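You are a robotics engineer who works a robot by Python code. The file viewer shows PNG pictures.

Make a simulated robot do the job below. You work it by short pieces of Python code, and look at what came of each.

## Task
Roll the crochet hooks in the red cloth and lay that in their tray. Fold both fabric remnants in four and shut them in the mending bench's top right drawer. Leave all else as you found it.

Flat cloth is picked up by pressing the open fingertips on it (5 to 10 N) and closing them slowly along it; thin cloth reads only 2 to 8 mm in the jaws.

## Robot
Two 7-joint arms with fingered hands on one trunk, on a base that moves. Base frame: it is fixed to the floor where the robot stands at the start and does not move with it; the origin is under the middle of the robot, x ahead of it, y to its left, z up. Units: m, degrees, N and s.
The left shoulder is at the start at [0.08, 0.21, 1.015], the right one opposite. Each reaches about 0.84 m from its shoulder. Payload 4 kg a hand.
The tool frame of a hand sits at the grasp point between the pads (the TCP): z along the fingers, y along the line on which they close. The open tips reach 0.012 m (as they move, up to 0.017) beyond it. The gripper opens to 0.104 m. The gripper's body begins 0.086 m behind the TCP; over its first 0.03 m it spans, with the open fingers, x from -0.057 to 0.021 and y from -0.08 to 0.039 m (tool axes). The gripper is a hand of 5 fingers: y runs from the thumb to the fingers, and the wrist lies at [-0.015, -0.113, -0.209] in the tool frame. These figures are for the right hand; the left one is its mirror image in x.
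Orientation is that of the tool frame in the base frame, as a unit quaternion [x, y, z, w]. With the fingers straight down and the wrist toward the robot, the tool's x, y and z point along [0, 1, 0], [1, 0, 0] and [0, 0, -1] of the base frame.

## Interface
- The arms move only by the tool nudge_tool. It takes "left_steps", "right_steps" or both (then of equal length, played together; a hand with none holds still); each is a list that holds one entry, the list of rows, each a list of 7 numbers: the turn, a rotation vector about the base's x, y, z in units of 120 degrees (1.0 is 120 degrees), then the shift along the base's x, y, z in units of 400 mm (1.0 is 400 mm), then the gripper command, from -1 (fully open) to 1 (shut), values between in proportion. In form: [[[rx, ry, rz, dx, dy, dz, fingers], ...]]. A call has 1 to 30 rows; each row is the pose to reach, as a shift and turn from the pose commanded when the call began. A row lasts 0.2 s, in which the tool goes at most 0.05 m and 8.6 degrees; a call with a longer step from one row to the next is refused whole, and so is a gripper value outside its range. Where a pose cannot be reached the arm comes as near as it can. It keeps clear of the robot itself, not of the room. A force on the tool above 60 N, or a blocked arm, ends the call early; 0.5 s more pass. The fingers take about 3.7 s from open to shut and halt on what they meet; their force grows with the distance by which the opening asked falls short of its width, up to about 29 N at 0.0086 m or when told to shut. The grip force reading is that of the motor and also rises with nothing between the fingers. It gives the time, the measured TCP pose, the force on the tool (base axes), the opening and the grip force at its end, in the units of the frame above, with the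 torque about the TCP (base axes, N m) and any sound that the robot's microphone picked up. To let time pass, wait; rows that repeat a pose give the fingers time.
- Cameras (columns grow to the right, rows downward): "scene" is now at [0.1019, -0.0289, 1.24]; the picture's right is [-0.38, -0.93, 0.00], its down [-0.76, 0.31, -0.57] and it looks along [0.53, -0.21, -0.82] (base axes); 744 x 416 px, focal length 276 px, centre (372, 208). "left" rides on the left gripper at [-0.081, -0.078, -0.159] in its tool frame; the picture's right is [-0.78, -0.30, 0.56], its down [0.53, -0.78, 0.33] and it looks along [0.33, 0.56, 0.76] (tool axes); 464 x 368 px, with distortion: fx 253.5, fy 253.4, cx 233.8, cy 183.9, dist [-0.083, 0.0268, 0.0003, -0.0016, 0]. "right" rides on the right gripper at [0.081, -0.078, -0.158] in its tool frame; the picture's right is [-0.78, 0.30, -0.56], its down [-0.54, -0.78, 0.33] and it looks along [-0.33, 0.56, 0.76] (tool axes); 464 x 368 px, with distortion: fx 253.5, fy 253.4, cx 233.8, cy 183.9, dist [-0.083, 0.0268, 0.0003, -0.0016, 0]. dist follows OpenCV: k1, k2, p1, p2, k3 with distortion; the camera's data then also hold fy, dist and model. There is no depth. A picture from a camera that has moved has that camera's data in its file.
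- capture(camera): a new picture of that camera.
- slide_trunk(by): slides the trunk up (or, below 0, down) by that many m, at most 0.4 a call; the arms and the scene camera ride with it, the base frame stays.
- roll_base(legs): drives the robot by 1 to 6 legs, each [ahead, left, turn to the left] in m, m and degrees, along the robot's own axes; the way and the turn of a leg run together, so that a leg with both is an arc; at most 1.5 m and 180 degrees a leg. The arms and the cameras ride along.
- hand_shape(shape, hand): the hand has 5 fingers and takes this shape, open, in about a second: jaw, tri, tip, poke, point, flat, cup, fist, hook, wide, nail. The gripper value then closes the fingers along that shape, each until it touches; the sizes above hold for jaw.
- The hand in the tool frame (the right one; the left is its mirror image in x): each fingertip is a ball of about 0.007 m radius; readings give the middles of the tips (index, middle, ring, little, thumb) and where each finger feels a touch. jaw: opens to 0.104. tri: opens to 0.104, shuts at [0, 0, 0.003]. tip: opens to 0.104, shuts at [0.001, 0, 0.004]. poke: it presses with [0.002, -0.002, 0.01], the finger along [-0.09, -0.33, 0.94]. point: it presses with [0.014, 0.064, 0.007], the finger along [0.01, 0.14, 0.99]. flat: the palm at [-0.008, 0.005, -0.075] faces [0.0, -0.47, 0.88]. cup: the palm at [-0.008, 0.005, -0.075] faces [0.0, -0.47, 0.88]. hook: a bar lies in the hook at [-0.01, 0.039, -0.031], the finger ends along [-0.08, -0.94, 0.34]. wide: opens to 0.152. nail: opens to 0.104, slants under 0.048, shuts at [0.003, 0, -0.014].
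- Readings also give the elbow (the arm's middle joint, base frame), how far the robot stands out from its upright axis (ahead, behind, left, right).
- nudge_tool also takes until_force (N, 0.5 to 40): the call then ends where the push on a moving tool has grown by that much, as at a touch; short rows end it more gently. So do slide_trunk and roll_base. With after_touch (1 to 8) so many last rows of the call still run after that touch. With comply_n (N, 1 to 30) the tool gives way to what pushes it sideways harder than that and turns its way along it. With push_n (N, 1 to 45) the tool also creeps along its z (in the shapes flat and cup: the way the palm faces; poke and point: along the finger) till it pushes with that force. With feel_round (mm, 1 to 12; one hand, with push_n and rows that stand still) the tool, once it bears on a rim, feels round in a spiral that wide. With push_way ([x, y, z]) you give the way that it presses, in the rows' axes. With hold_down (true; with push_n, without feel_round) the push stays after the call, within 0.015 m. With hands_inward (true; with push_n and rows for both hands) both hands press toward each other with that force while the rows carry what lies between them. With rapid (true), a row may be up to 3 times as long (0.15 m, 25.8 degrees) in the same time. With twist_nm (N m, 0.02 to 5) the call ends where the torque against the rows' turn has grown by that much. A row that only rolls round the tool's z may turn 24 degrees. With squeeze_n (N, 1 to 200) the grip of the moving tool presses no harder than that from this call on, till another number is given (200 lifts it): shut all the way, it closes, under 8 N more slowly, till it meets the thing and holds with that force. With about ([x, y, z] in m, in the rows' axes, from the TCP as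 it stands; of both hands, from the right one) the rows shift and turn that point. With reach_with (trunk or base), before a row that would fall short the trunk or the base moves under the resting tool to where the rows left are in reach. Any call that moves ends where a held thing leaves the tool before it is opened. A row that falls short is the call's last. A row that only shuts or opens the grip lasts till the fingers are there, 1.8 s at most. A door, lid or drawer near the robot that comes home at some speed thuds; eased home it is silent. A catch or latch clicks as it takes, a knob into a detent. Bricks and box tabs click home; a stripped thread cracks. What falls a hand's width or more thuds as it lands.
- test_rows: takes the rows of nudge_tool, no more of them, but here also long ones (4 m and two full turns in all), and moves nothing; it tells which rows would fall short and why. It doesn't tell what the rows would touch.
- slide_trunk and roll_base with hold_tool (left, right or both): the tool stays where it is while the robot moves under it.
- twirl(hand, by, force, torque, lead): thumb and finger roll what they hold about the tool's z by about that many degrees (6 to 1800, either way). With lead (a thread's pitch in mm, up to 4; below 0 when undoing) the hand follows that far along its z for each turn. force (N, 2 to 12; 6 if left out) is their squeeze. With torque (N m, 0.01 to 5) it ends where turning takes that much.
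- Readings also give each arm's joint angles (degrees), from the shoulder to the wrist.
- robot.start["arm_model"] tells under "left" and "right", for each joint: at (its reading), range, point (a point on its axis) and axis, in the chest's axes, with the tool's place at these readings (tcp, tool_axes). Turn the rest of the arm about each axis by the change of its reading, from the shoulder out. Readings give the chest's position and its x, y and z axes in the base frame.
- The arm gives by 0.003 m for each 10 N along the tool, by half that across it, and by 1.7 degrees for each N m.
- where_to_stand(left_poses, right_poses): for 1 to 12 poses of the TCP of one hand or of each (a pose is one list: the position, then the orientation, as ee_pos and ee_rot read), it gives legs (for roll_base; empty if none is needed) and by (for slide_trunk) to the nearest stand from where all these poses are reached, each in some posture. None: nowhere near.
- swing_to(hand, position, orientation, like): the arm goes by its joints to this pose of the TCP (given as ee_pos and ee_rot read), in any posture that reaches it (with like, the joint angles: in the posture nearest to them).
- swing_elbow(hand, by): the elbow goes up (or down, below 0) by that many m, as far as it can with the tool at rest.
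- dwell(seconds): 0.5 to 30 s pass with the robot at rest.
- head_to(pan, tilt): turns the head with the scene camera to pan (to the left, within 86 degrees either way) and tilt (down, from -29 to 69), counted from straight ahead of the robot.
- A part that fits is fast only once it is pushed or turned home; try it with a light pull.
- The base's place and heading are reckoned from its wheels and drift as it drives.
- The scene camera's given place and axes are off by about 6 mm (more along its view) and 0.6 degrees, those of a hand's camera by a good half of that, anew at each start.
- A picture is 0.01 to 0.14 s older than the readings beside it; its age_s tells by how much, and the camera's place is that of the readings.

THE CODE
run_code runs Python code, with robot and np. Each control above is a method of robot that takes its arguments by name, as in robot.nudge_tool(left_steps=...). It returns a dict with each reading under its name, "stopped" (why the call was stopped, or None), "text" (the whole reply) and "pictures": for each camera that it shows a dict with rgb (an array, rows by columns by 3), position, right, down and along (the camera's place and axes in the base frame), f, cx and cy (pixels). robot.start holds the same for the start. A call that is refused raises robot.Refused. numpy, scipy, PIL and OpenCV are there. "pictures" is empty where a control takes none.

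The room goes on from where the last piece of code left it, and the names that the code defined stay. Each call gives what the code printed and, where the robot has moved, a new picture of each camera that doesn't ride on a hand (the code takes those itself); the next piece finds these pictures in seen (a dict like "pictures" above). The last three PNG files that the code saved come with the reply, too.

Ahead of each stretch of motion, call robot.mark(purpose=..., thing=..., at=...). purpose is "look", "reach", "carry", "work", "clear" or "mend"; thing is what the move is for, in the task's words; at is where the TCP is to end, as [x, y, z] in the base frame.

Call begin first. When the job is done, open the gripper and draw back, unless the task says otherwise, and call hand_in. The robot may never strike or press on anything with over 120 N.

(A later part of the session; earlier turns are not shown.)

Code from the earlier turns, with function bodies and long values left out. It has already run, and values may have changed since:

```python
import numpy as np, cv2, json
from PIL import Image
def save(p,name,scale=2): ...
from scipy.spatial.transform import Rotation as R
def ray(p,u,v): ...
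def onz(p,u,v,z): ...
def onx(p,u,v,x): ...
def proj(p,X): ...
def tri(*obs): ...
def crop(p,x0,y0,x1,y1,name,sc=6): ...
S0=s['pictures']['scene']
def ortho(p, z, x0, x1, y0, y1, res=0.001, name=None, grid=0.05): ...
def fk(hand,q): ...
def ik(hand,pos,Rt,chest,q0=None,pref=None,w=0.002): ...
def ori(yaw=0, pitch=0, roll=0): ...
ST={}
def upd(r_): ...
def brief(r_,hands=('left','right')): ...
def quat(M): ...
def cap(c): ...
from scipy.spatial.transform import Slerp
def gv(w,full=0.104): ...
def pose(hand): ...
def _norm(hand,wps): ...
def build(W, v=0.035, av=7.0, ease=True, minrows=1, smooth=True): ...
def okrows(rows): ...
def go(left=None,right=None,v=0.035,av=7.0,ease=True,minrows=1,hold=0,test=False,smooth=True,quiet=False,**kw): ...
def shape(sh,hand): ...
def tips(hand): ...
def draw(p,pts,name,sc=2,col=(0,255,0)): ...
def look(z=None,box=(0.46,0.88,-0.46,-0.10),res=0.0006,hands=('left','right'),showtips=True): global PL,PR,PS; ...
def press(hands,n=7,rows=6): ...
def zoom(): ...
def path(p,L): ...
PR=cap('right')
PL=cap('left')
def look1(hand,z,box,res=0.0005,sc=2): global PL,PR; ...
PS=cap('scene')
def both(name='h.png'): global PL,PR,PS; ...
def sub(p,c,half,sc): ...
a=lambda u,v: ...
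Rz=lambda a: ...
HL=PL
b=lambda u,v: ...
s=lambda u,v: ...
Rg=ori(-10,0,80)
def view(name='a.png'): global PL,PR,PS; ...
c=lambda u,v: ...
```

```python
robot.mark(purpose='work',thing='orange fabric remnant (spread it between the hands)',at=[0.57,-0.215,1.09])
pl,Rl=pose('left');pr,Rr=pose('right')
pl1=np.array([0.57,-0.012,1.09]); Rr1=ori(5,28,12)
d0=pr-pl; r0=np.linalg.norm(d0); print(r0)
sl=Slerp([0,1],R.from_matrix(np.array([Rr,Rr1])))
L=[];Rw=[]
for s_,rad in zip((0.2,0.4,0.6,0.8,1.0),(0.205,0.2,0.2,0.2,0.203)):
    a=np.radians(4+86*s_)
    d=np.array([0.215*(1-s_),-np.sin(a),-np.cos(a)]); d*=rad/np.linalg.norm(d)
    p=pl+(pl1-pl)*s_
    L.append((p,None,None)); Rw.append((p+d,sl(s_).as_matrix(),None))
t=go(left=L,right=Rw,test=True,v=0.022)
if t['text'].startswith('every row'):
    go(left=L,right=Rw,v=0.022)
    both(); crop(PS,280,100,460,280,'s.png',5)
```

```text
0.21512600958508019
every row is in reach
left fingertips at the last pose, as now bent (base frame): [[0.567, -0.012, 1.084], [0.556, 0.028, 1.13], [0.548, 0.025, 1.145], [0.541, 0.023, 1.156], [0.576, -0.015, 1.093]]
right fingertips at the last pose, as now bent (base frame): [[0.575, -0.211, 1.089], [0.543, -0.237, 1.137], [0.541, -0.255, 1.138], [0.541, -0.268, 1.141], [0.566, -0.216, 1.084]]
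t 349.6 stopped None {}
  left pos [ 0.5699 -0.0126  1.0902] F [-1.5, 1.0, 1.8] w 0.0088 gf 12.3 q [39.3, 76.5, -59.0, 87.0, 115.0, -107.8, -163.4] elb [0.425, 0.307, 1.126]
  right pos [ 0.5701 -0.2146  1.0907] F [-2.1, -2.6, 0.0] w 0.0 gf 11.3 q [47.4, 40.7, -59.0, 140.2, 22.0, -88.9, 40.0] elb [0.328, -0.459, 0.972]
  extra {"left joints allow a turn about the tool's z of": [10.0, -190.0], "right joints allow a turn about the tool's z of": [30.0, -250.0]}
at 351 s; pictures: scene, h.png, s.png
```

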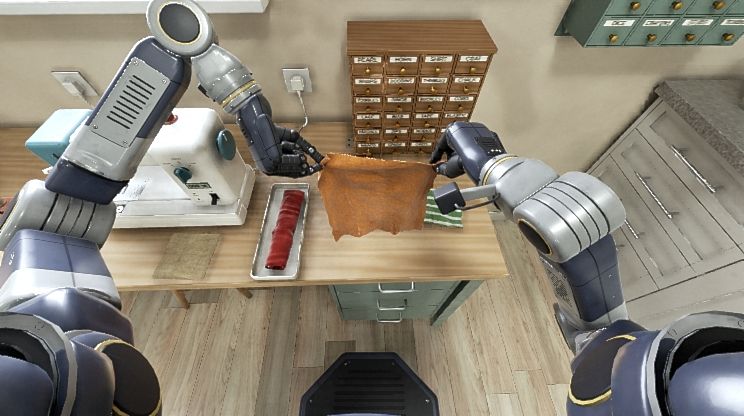

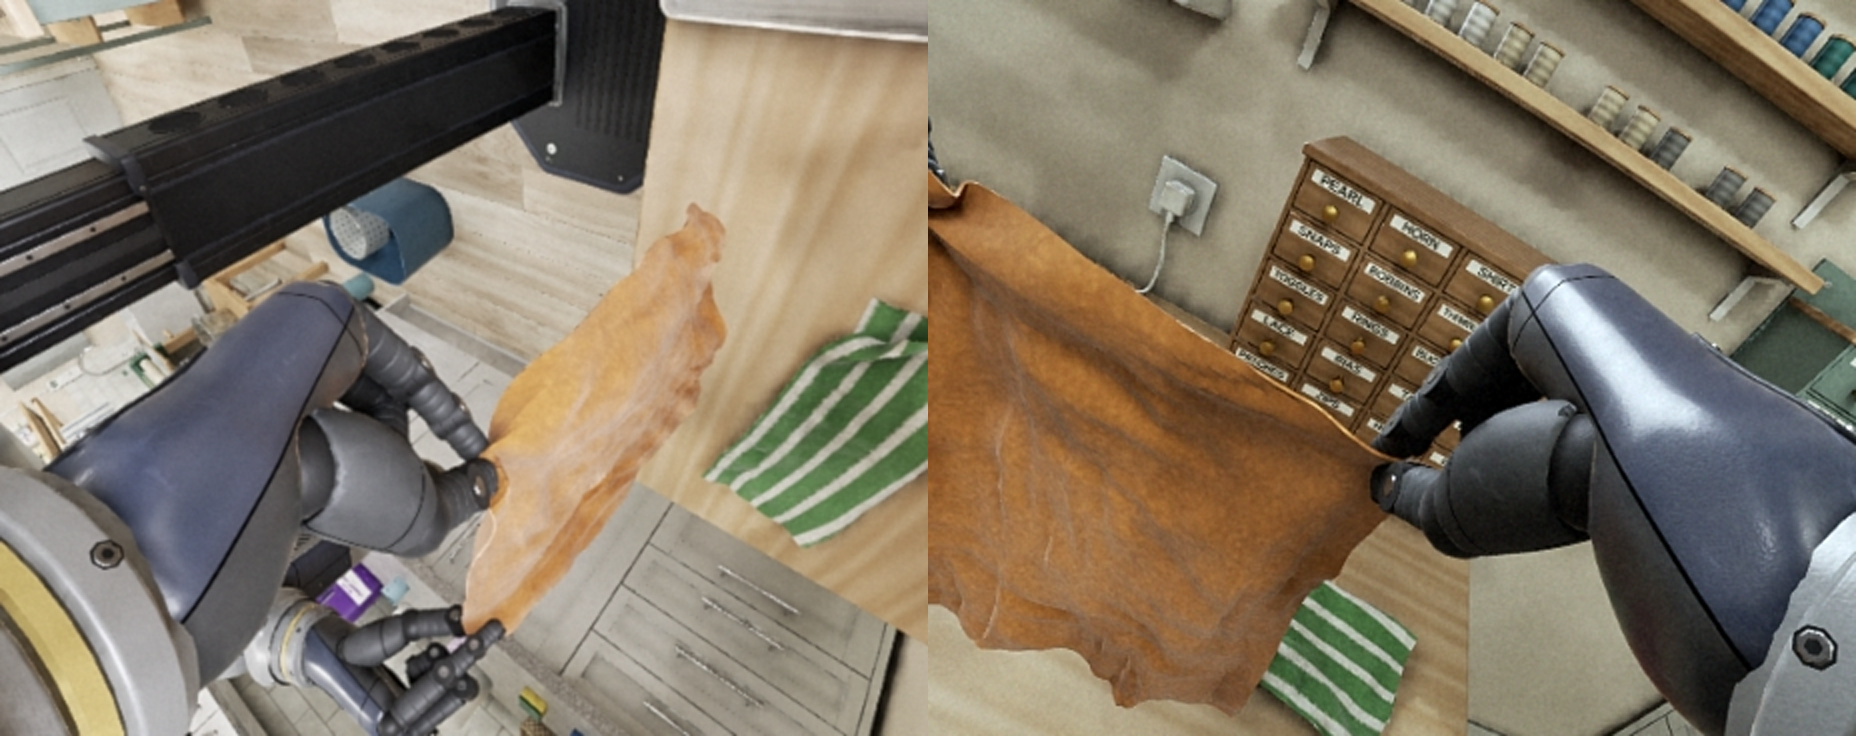

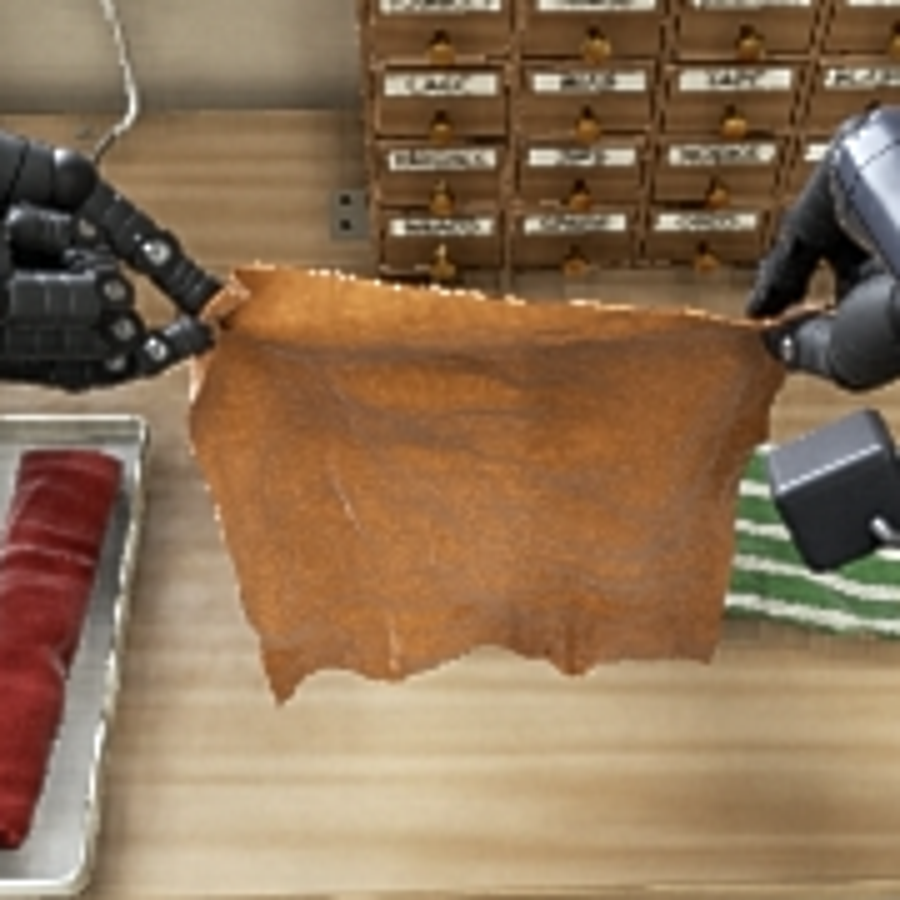

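```python
print('LL',tri((PS,280+280/5+4-.5,100+705/5+2-.5),(PL,693/2-.5,203/2-.5)))
print('LR',tri((PS,280+710/5+4-.5,100+662/5+2-.5),(PR,(1232-928)/2-.5,715/2-.5)))
both()
Image.fromarray(np.hstack([cv2.resize(PS['rgb'][130:260,305:455],None,fx=6,fy=6,interpolation=cv2.INTER_CUBIC),cv2.resize(PR['rgb'][238:368,20:200],None,fx=6,fy=6,interpolation=cv2.INTER_CUBIC)])).save('a.png')
Image.fromarray(ortho(PS,0.765,0.46,0.86,-0.46,0.14,0.0006,grid=0.05)).save('o.png')
```

```text
LL (array([ 0.5504, -0.0195,  0.8407]), [0.001213988975392025, 0.0012139889753920304])
LR (array([ 0.5879, -0.2328,  0.8207]), [0.001500213847675875, 0.0015002138476759095])
at 353 s; pictures: h.png, a.png, o.png
```

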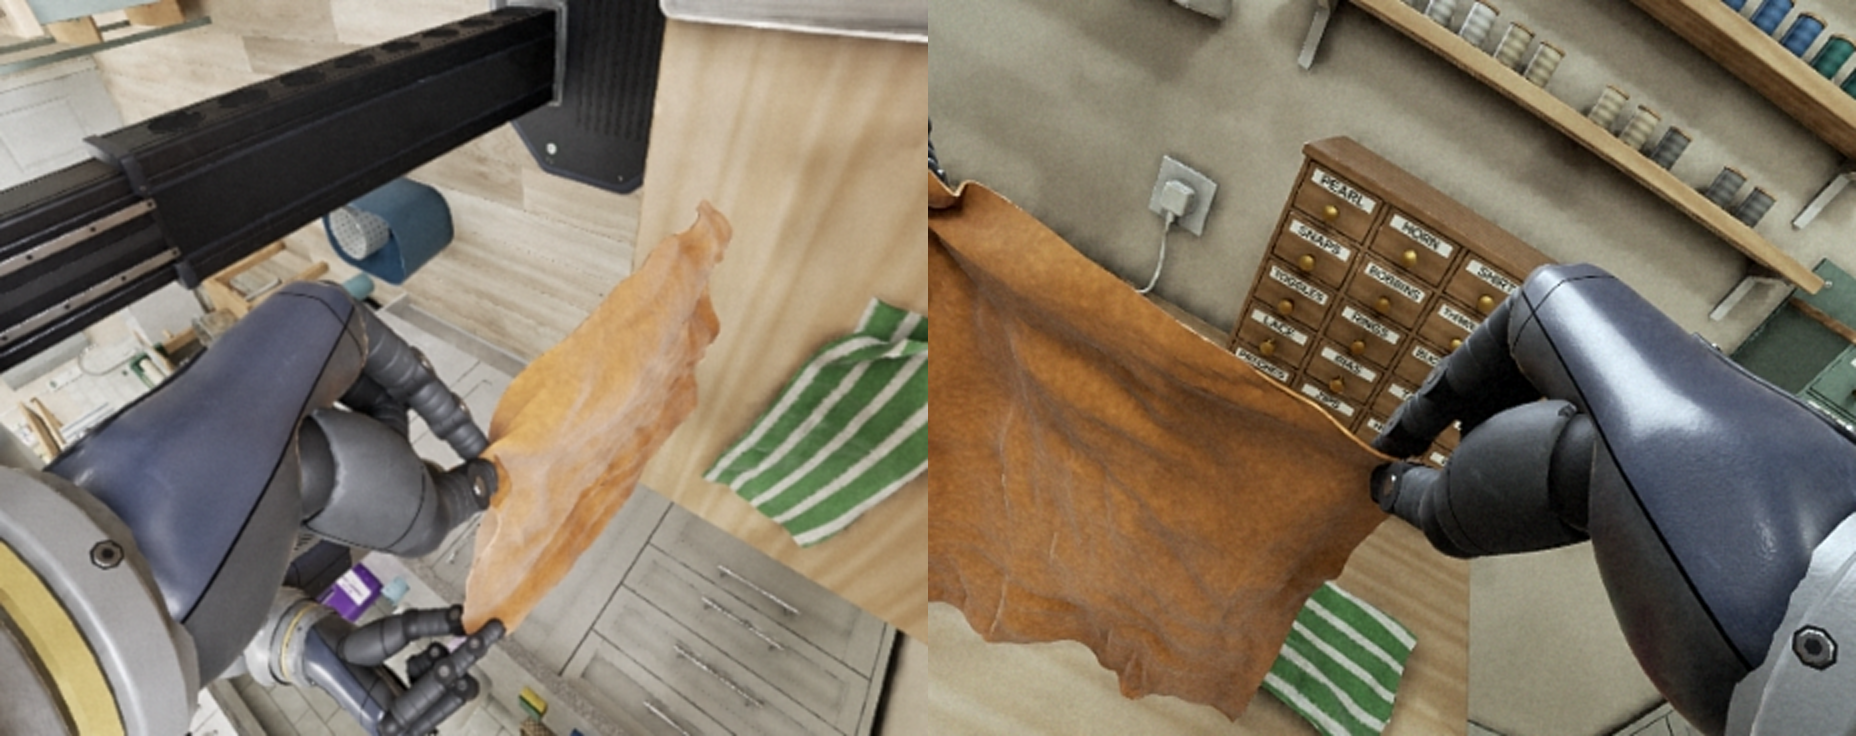

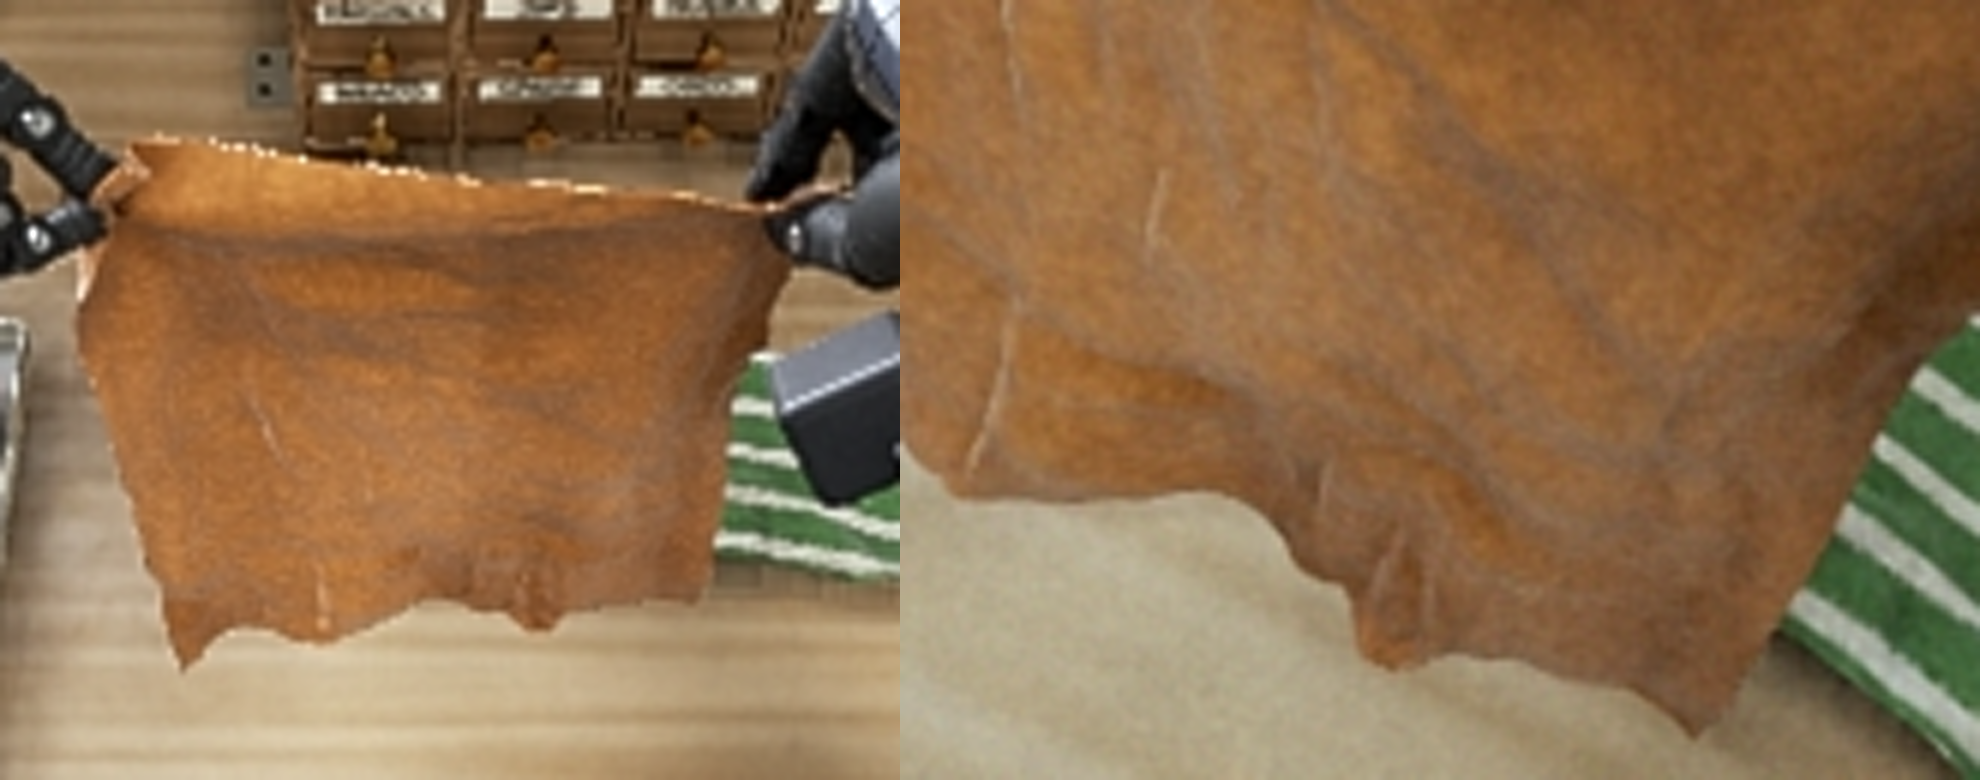

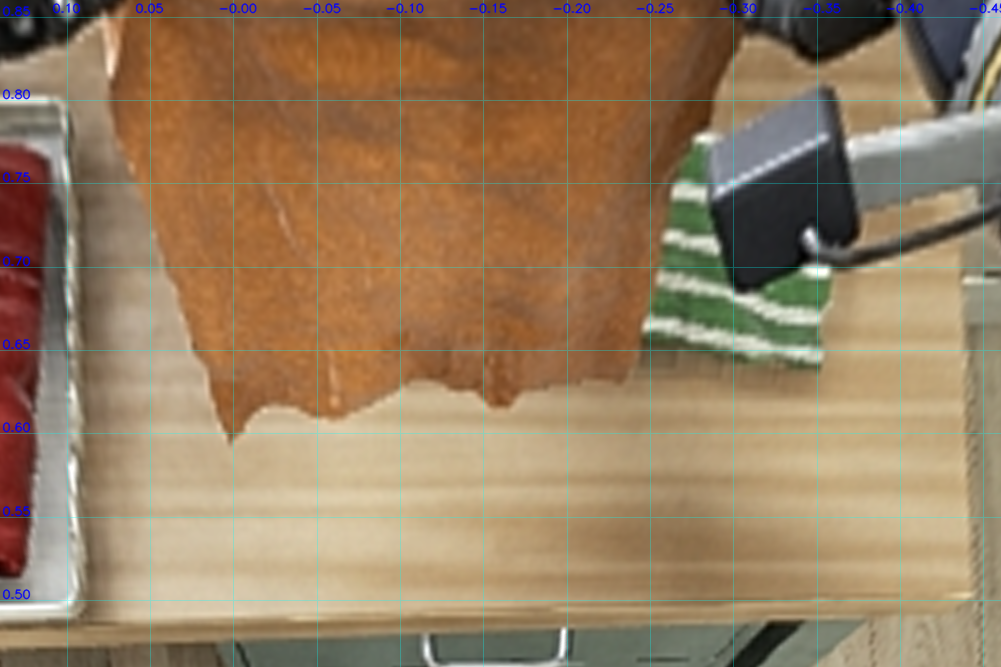

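```python
robot.mark(purpose='work',thing='orange fabric remnant (first fold)',at=[0.635,-0.215,0.905])
yl,yr=-0.012,-0.215
L=[((0.53,yl,1.05),None,None),((0.525,yl,1.012),None,None),((0.585,yl,0.952),None,None),((0.65,yl,0.888),None,None)]
Rw=[((0.507,yr,1.062),None,None),((0.503,yr,1.03),None,None),((0.565,yr,0.97),None,None),((0.635,yr,0.905),ori(5,24,8),None)]
t=go(left=L,right=Rw,test=True,v=[0.016,0.012,0.016,0.016])
if t['text'].startswith('every row'):
    go(left=L,right=Rw,v=[0.016,0.012,0.016,0.016])
    both(); crop(PS,280,160,460,300,'s.png',6)
    Image.fromarray(np.hstack([ortho(p,0.763,0.46,0.70,-0.28,0.06,0.0005,grid=0.02) for p in (PL,PS,PR)])).save('o.png')
```

```text
left hand would fall short: row 13, 14, 15, 16, 17, 18, 19, 20, 21 (row 13: joint 6, 7 at its end (1 is at the shoulder); short by 0.015 m and 0.0 degrees; another posture of the arm reaches the last pose; with reach_with the robot looks for a place from which the rows are in reach)
right hand would fall short: row 3, 4, 5, 6, 7, 8, 9, 10, 11, 12 (row 3: the arm would meet the robot's body; short by 0.021 m and 0.0 degrees; another posture of the arm reaches the last pose; with reach_with the robot looks for a place from which the rows are in reach)
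left fingertips at the last pose, as now bent (base frame): [[0.647, -0.012, 0.882], [0.636, 0.029, 0.927], [0.628, 0.026, 0.943], [0.621, 0.023, 0.954], [0.656, -0.014, 0.891]]
right fingertips at the last pose, as now bent (base frame): [[0.64, -0.212, 0.903], [0.61, -0.233, 0.956], [0.609, -0.252, 0.959], [0.608, -0.263, 0.961], [0.631, -0.218, 0.899]]
at 353 s; pictures: scene
```

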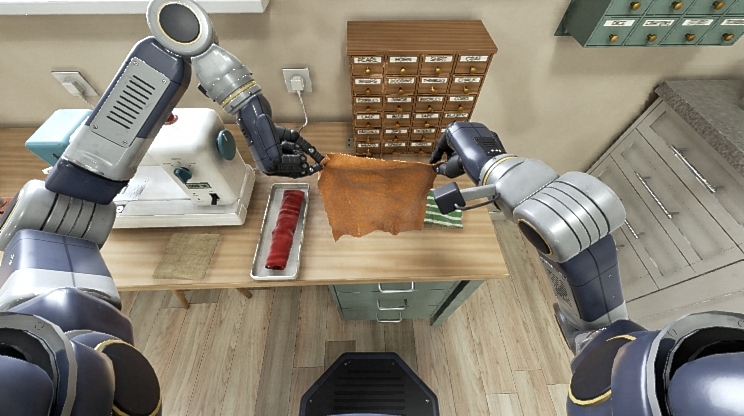

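```python
def plan(Rl_,Rr0,Rr1,final=False):
    L=[((0.53,yl,1.05),Rl_,None),((0.525,yl,1.012),None,None),((0.585,yl,0.952),None,None),((0.65,yl,0.888),None,None)]
    Rw=[((0.507,yr,1.062),Rr0,None),((0.503,yr,1.03),None,None),((0.565,yr,0.97),None,None),((0.635,yr,0.905),Rr1,None)]
    if final:
        L+=[((0.59,yl,0.85),None,None),((0.535,yl,0.788),None,None)]
        Rw+=[((0.575,yr,0.862),None,None),((0.518,yr,0.79),ori(10,33,5),None)]
    return L,Rw
for Rl_,Rr0 in [(ori(-58,56)@Rz(125),ori(15,12,18)),(ori(-50,52)@Rz(125),ori(20,5,20))]:
    L,Rw=plan(Rl_,Rr0,ori(10,22,8),True)
    t=go(left=L,right=Rw,test=True,v=0.03)
```

```text
left hand would fall short: row 16, 17, 18 (row 16: joint 7 at its end (1 is at the shoulder); short by 0.016 m and 0.0 degrees; another posture of the arm reaches the last pose; with reach_with the robot looks for a place from which the rows are in reach)
left fingertips at the last pose, as now bent (base frame): [[0.531, -0.013, 0.782], [0.51, 0.023, 0.828], [0.504, 0.017, 0.844], [0.499, 0.013, 0.855], [0.542, -0.012, 0.791]]
right fingertips at the last pose, as now bent (base frame): [[0.523, -0.211, 0.788], [0.487, -0.233, 0.836], [0.486, -0.252, 0.84], [0.486, -0.264, 0.842], [0.515, -0.218, 0.783]]
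every row is in reach
left fingertips at the last pose, as now bent (base frame): [[0.531, -0.013, 0.783], [0.507, 0.017, 0.831], [0.503, 0.01, 0.847], [0.499, 0.004, 0.858], [0.542, -0.011, 0.79]]
right fingertips at the last pose, as now bent (base frame): [[0.523, -0.211, 0.788], [0.487, -0.233, 0.836], [0.486, -0.252, 0.84], [0.486, -0.264, 0.842], [0.515, -0.218, 0.783]]
at 353 s; pictures: scene
```

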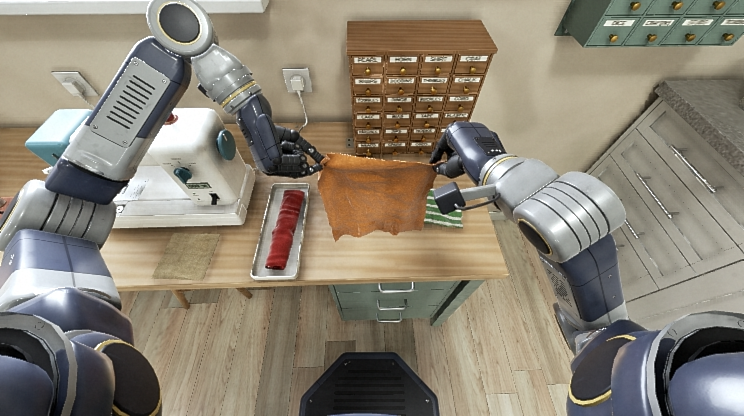

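```python
robot.mark(purpose='work',thing='orange fabric remnant (first fold)',at=[0.635,-0.215,0.905])
L,Rw=plan(ori(-50,52)@Rz(125),ori(20,5,20),ori(10,22,8))
go(left=L,right=Rw,v=[0.014,0.011,0.015,0.015],av=5)
both(); crop(PS,280,160,460,300,'s.png',6)
Image.fromarray(np.hstack([ortho(p,0.763,0.46,0.70,-0.28,0.06,0.0005,grid=0.02) for p in (PL,PS,PR)])).save('o.png')
```

```text
t 357.8 stopped None {}
  left pos [ 0.6496 -0.0117  0.8878] F [0.4, -0.7, 1.6] w 0.0088 gf 12.2 q [42.0, 57.4, -75.5, 77.7, 92.5, -81.2, -160.3] elb [0.385, 0.293, 1.04]
  right pos [ 0.6347 -0.215   0.9045] F [-0.7, -1.3, 0.2] w 0.0 gf 12.5 q [63.8, 3.5, -70.1, 114.3, 13.4, -56.7, -1.5] elb [0.201, -0.3279, 0.907]
  extra {"left joints allow a turn about the tool's z of": [170.0, -270.0], "right joints allow a turn about the tool's z of": [90.0, -230.0]}
at 358 s; pictures: scene, h.png, s.png
```

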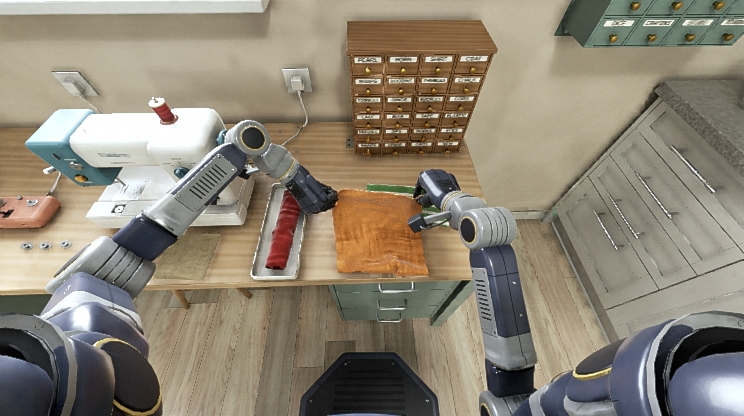

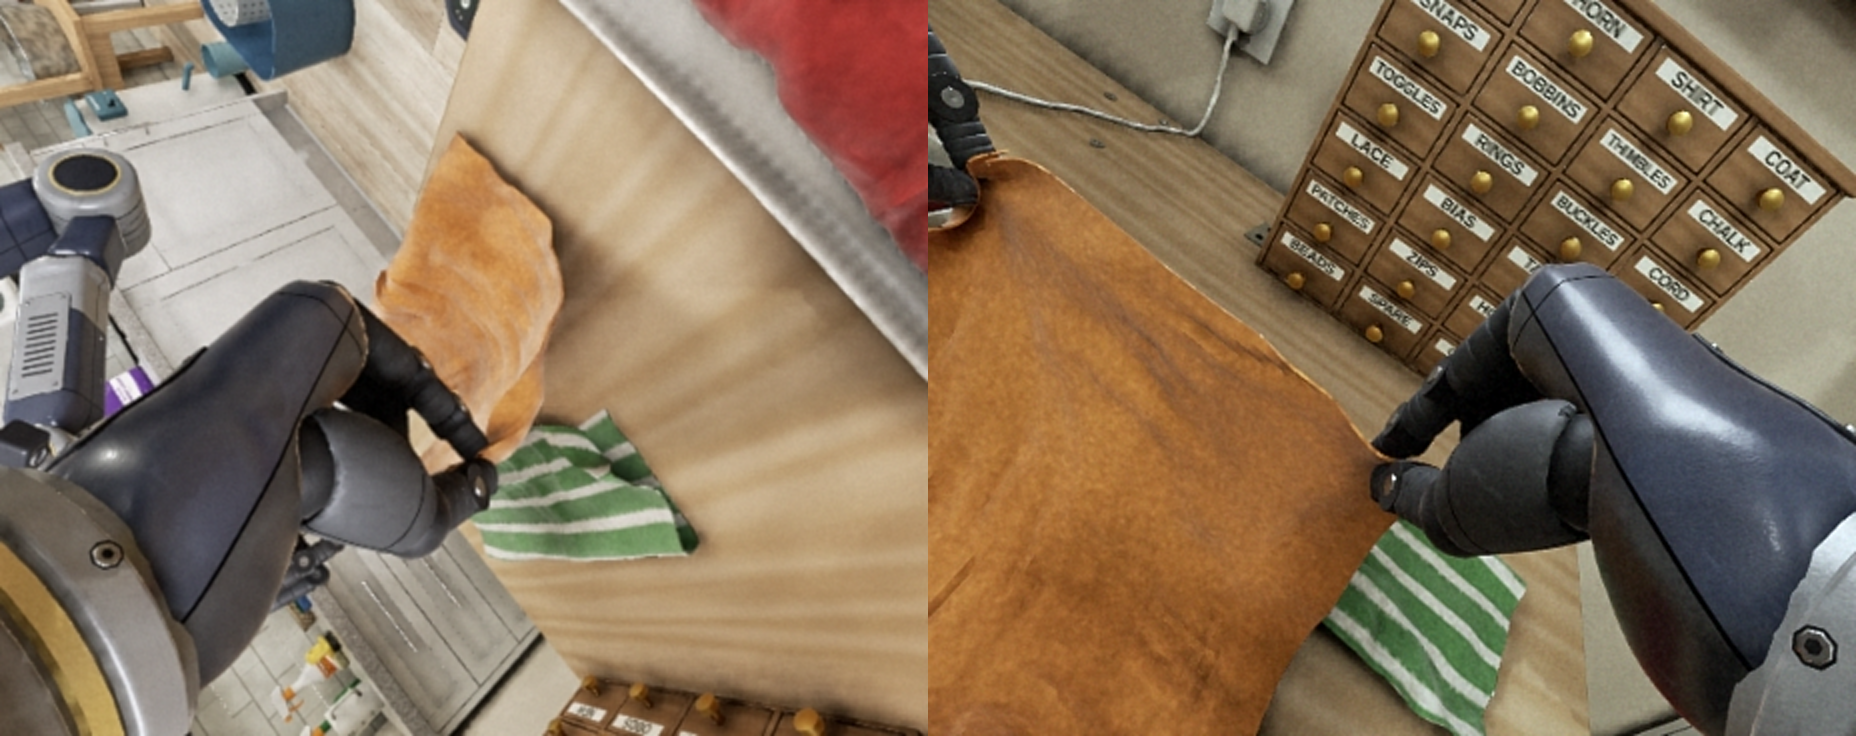

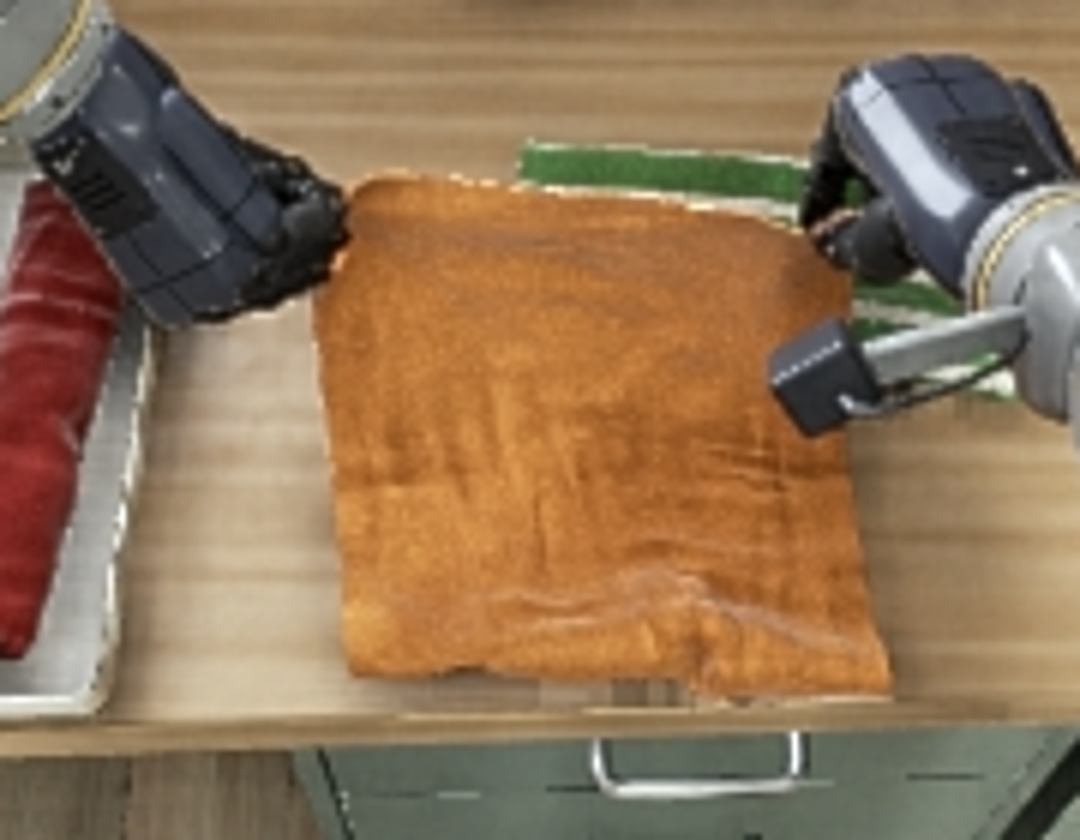

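```python
print(onz(PS,280+350/6-.5,160+675/6-.5,0.762),onz(PS,280+890/6-.5,160+695/6-.5,0.762),onz(PL,458/2-.5,132/2-.5,0.762))
print('edge',onz(PS,280+350/6-.5,160+722/6-.5,0.76),onz(PS,280+890/6-.5,160+705/6-.5,0.76),onz(PL,440/2-.5,110/2-.5,0.76))
print('leave table', onz(PL,552/2-.5,222/2-.5,0.763))
Image.fromarray(np.hstack([ortho(p,0.763,0.46,0.70,-0.28,0.06,0.0005,grid=0.02) for p in (PL,PS)])).save('o.png')
```

```text
[ 0.5084 -0.0113  0.762 ] [ 0.5003 -0.2396  0.762 ] [ 0.5004 -0.0259  0.762 ]
edge [ 0.4885 -0.0126  0.76  ] [ 0.4966 -0.2395  0.76  ] [ 0.4815 -0.0267  0.76  ]
leave table [ 0.5785 -0.0176  0.763 ]
at 358 s; pictures: o.png
```

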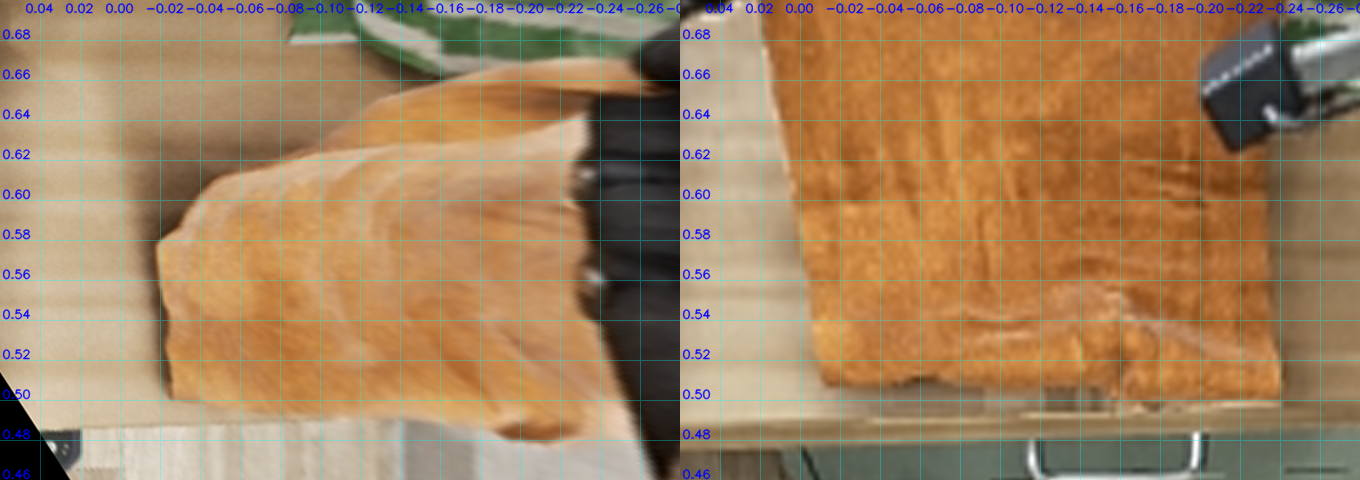

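```python
robot.mark(purpose='work',thing='orange fabric remnant (first fold)',at=[0.510,-0.232,0.79])
L=[((0.625,-0.016,0.866),None,None),((0.578,-0.023,0.834),None,None),((0.543,-0.028,0.802),None,None),((0.532,-0.030,0.788),None,None)]
Rw=[((0.61,-0.219,0.88),ori(10,24,8),None),((0.558,-0.226,0.843),ori(10,28,7),None),((0.521,-0.231,0.806),ori(10,32,5),None),((0.510,-0.233,0.791),ori(10,33,5),None)]
t=go(left=L,right=Rw,test=True,v=0.014)
if t['text'].startswith('every row'):
    go(left=L,right=Rw,v=0.014)
    both(); crop(PS,280,180,460,320,'s.png',6)
```

```text
every row is in reach
left fingertips at the last pose, as now bent (base frame): [[0.529, -0.032, 0.783], [0.504, -0.002, 0.831], [0.5, -0.009, 0.847], [0.496, -0.015, 0.858], [0.539, -0.029, 0.791]]
right fingertips at the last pose, as now bent (base frame): [[0.515, -0.229, 0.79], [0.479, -0.251, 0.838], [0.478, -0.27, 0.842], [0.478, -0.282, 0.844], [0.507, -0.236, 0.785]]
t 362.6 stopped None {}
  left pos [ 0.5327 -0.0304  0.7884] F [0.3, -0.6, 2.7] w 0.0088 gf 11.2 q [64.1, 39.0, -97.7, 93.5, 76.3, -72.7, -161.3] elb [0.278, 0.291, 0.975]
  right pos [ 0.5103 -0.2328  0.7916] F [-1.4, -1.8, 2.3] w 0.0 gf 12.2 q [7.9, -36.8, -4.5, 108.5, 79.4, -16.8, -83.7] elb [0.019, -0.285, 0.978]
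  extra {"left joints allow a turn about the tool's z of": [140.0, -120.0], "right joints allow a turn about the tool's z of": [10.0, -170.0]}
at 363 s; pictures: scene, h.png, s.png
```

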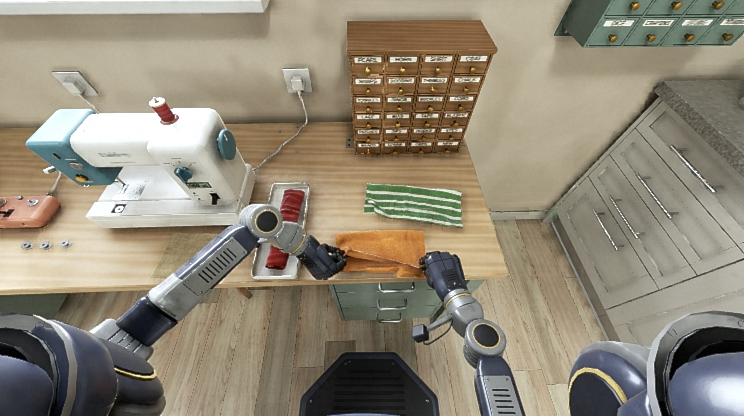

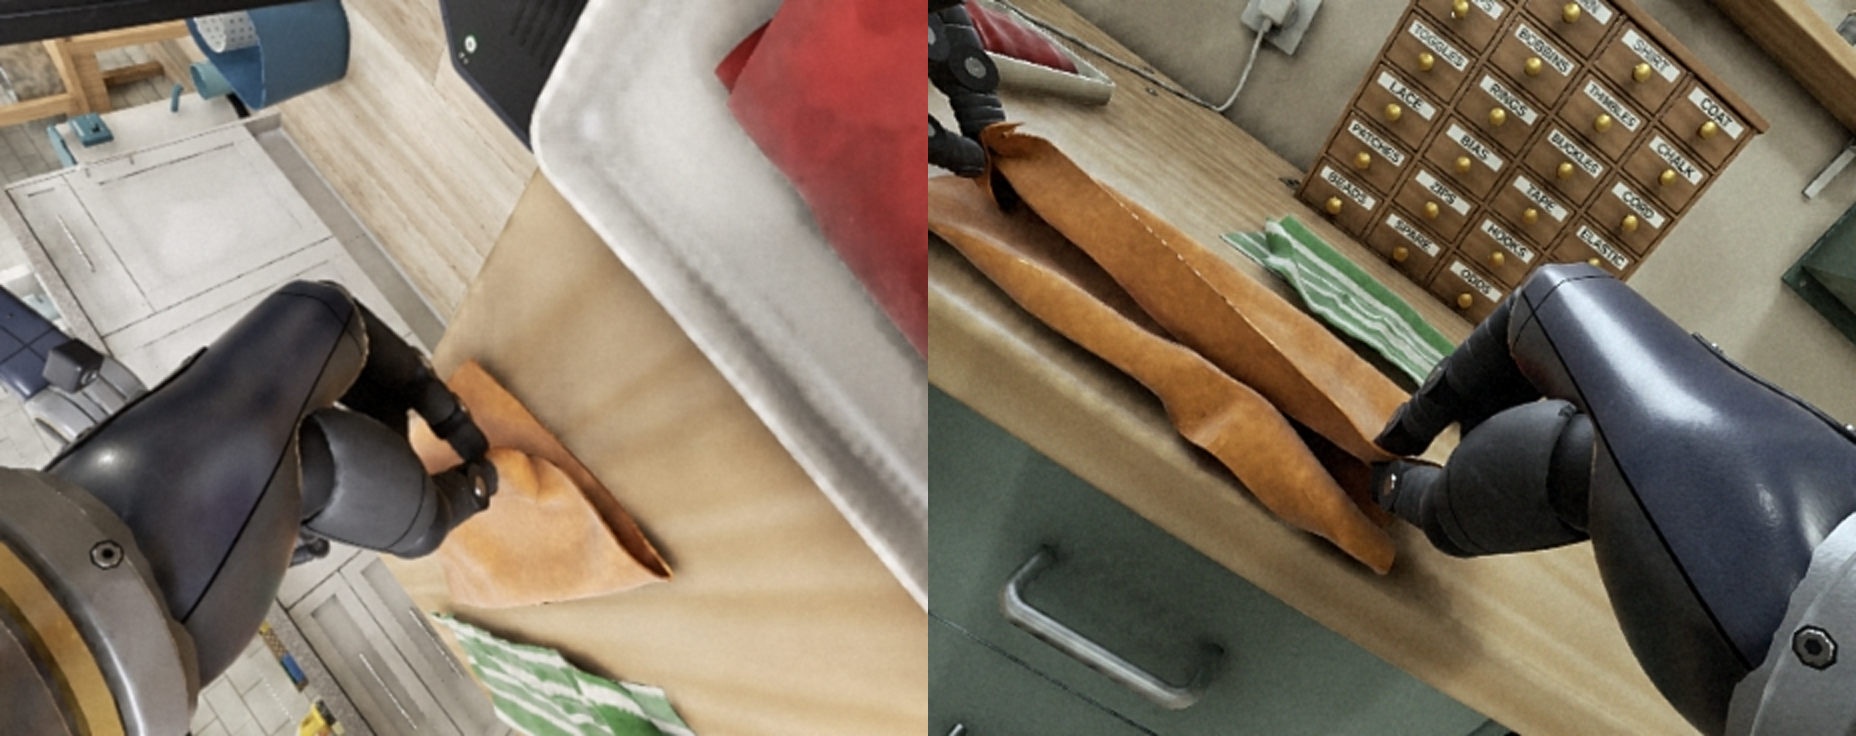

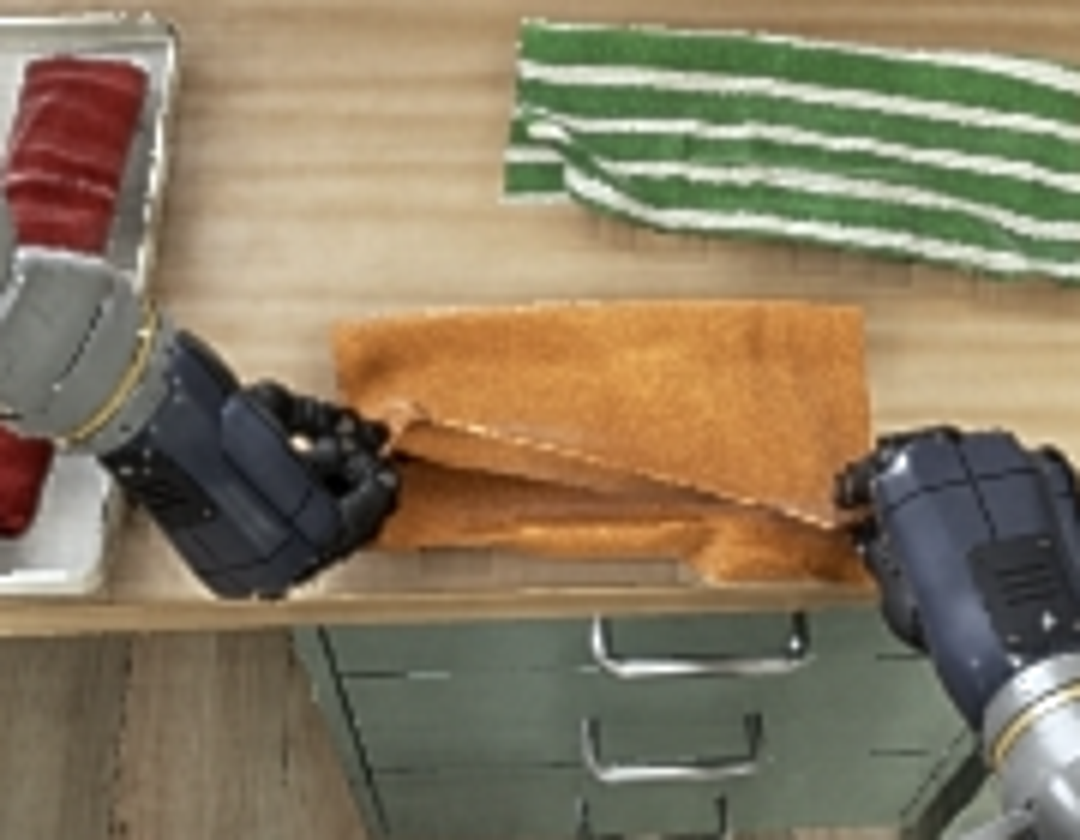

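```python
robot.mark(purpose='clear',thing='orange fabric remnant',at=[0.50,-0.29,0.83])
pl,Rl=pose('left');pr,Rr=pose('right')
go(left=[(pl+[-0.003,0.002,0],None,gv(0.028))],minrows=4,hold=1)
L=[(pl+[-0.012,0.022,0.008],None,None),(pl+[-0.02,0.045,0.035],None,None),(pl+[-0.02,0.055,0.07],None,None)]
Rw=[(pr,None,gv(0.022)),(pr+[-0.006,-0.012,0.001],None,gv(0.024)),(pr+[-0.012,-0.05,0.02],None,None)]
go(left=L,right=Rw,v=0.008)
both(); crop(PS,280,180,460,320,'s.png',6)
```

```text
t 364.6 stopped None {}
  left pos [ 0.5293 -0.0285  0.7883] F [0.6, -0.1, 2.3] w 0.0299 gf 0.0 q [65.3, 38.9, -98.6, 94.2, 76.1, -72.8, -161.4] elb [0.274, 0.292, 0.974]
  extra {"left joints allow a turn about the tool's z of": [130.0, -120.0]}
t 368.5 stopped None {}
  left pos [0.513  0.0246 0.8582] F [-1.7, 0.4, 1.4] w 0.0299 gf 0.1 q [74.9, 46.7, -95.7, 105.1, 84.2, -81.9, -159.4] elb [0.25, 0.328, 1.002]
  right pos [ 0.4978 -0.2825  0.8103] F [-1.6, -1.7, 0.5] w 0.0248 gf 0.0 q [6.3, -38.7, 7.7, 112.4, 83.2, -26.8, -82.4] elb [0.011, -0.285, 0.985]
  extra {"left joints allow a turn about the tool's z of": [120.0, -120.0], "right joints allow a turn about the tool's z of": [20.0, -120.0]}
at 369 s; pictures: scene, h.png, s.png
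```

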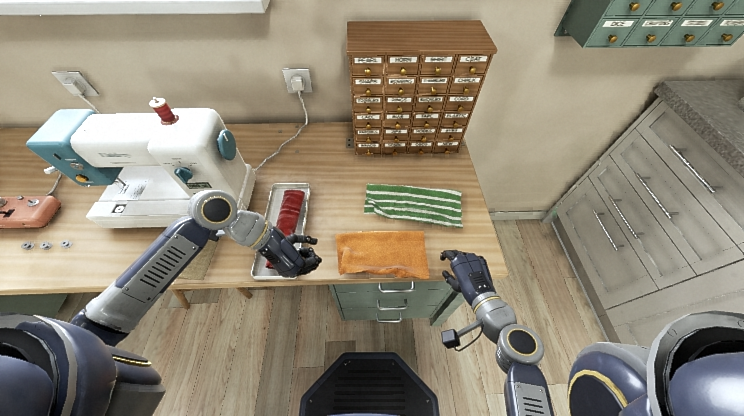

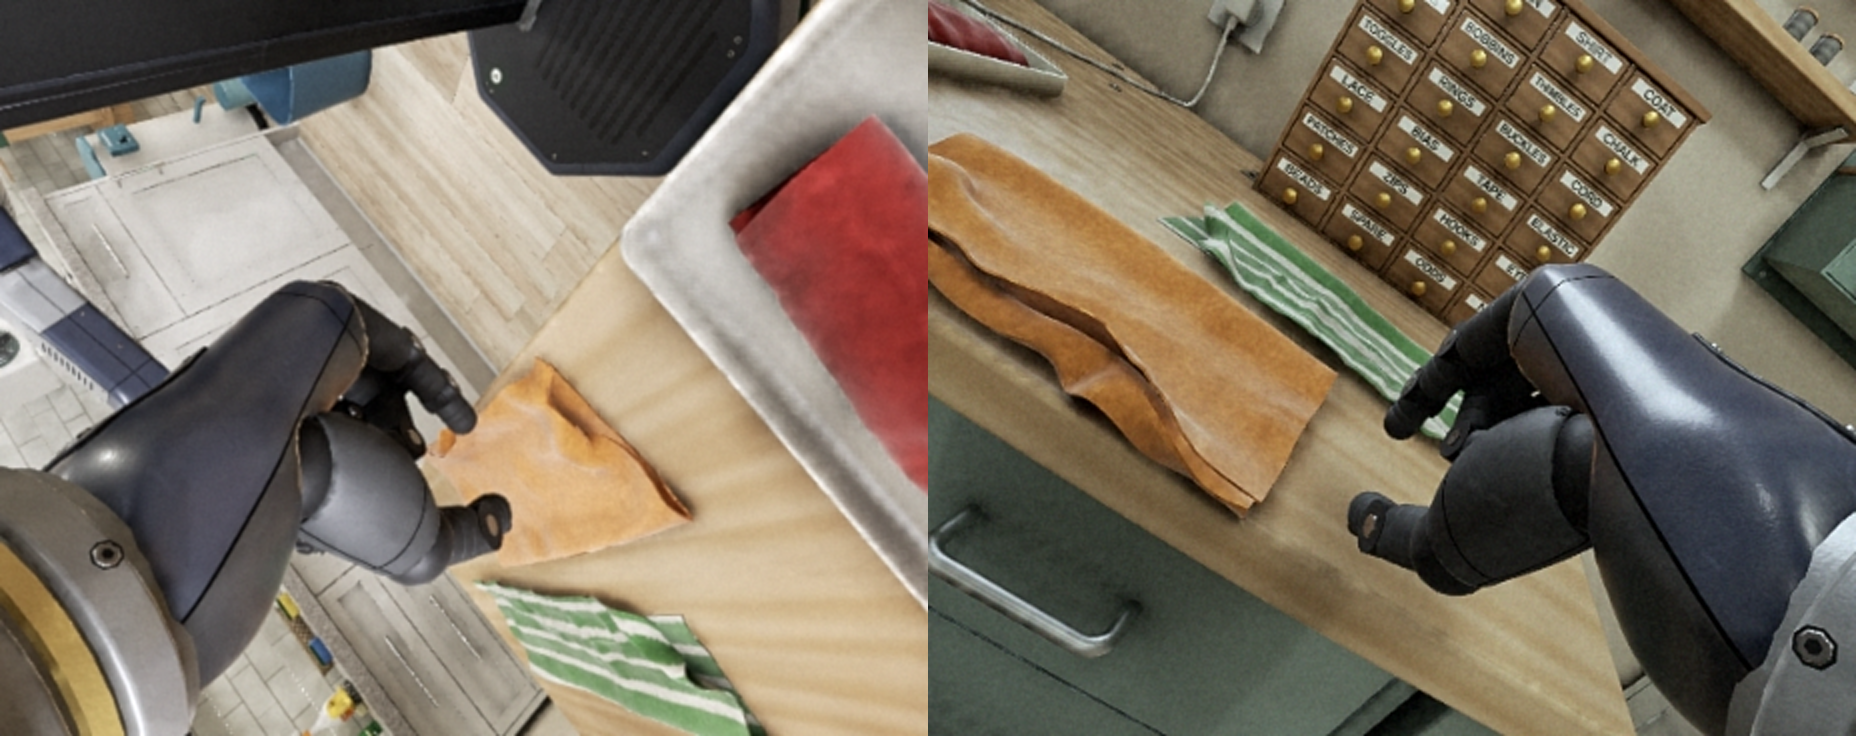

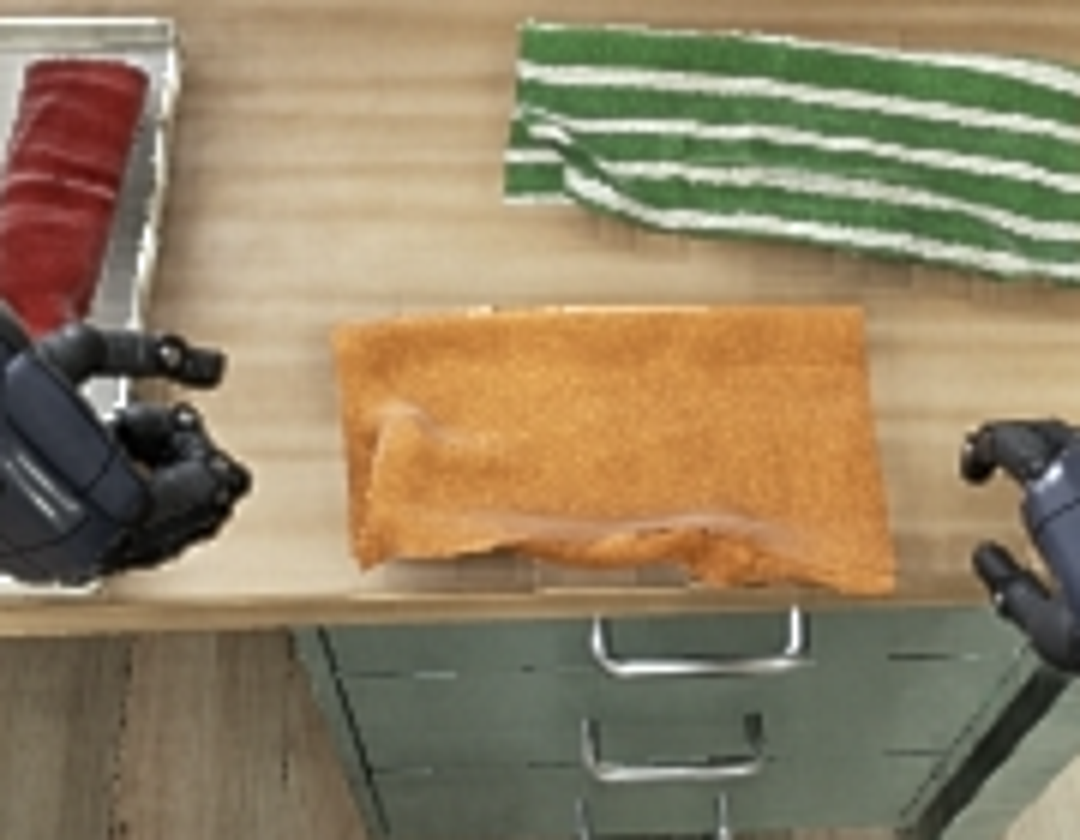

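```python
Image.fromarray(ortho(PS,0.764,0.46,0.84,-0.42,0.04,0.0004,grid=0.02)).save('o.png')
print(ST['stands out'],ST['robot x, y, heading'])
ims=[]
for p in (HL,PL,S0,PS):
    o=ortho(p,0.0,-1.0,0.8,-1.2,0.6,0.004,grid=0.2); ims.append(o)
Image.fromarray(np.hstack(ims)).save('f.png')
```

```text
[0.42, 0.27, 0.5, 0.3] [0.1371, -0.0997, 0.4]
at 369 s; pictures: o.png, f.png
```

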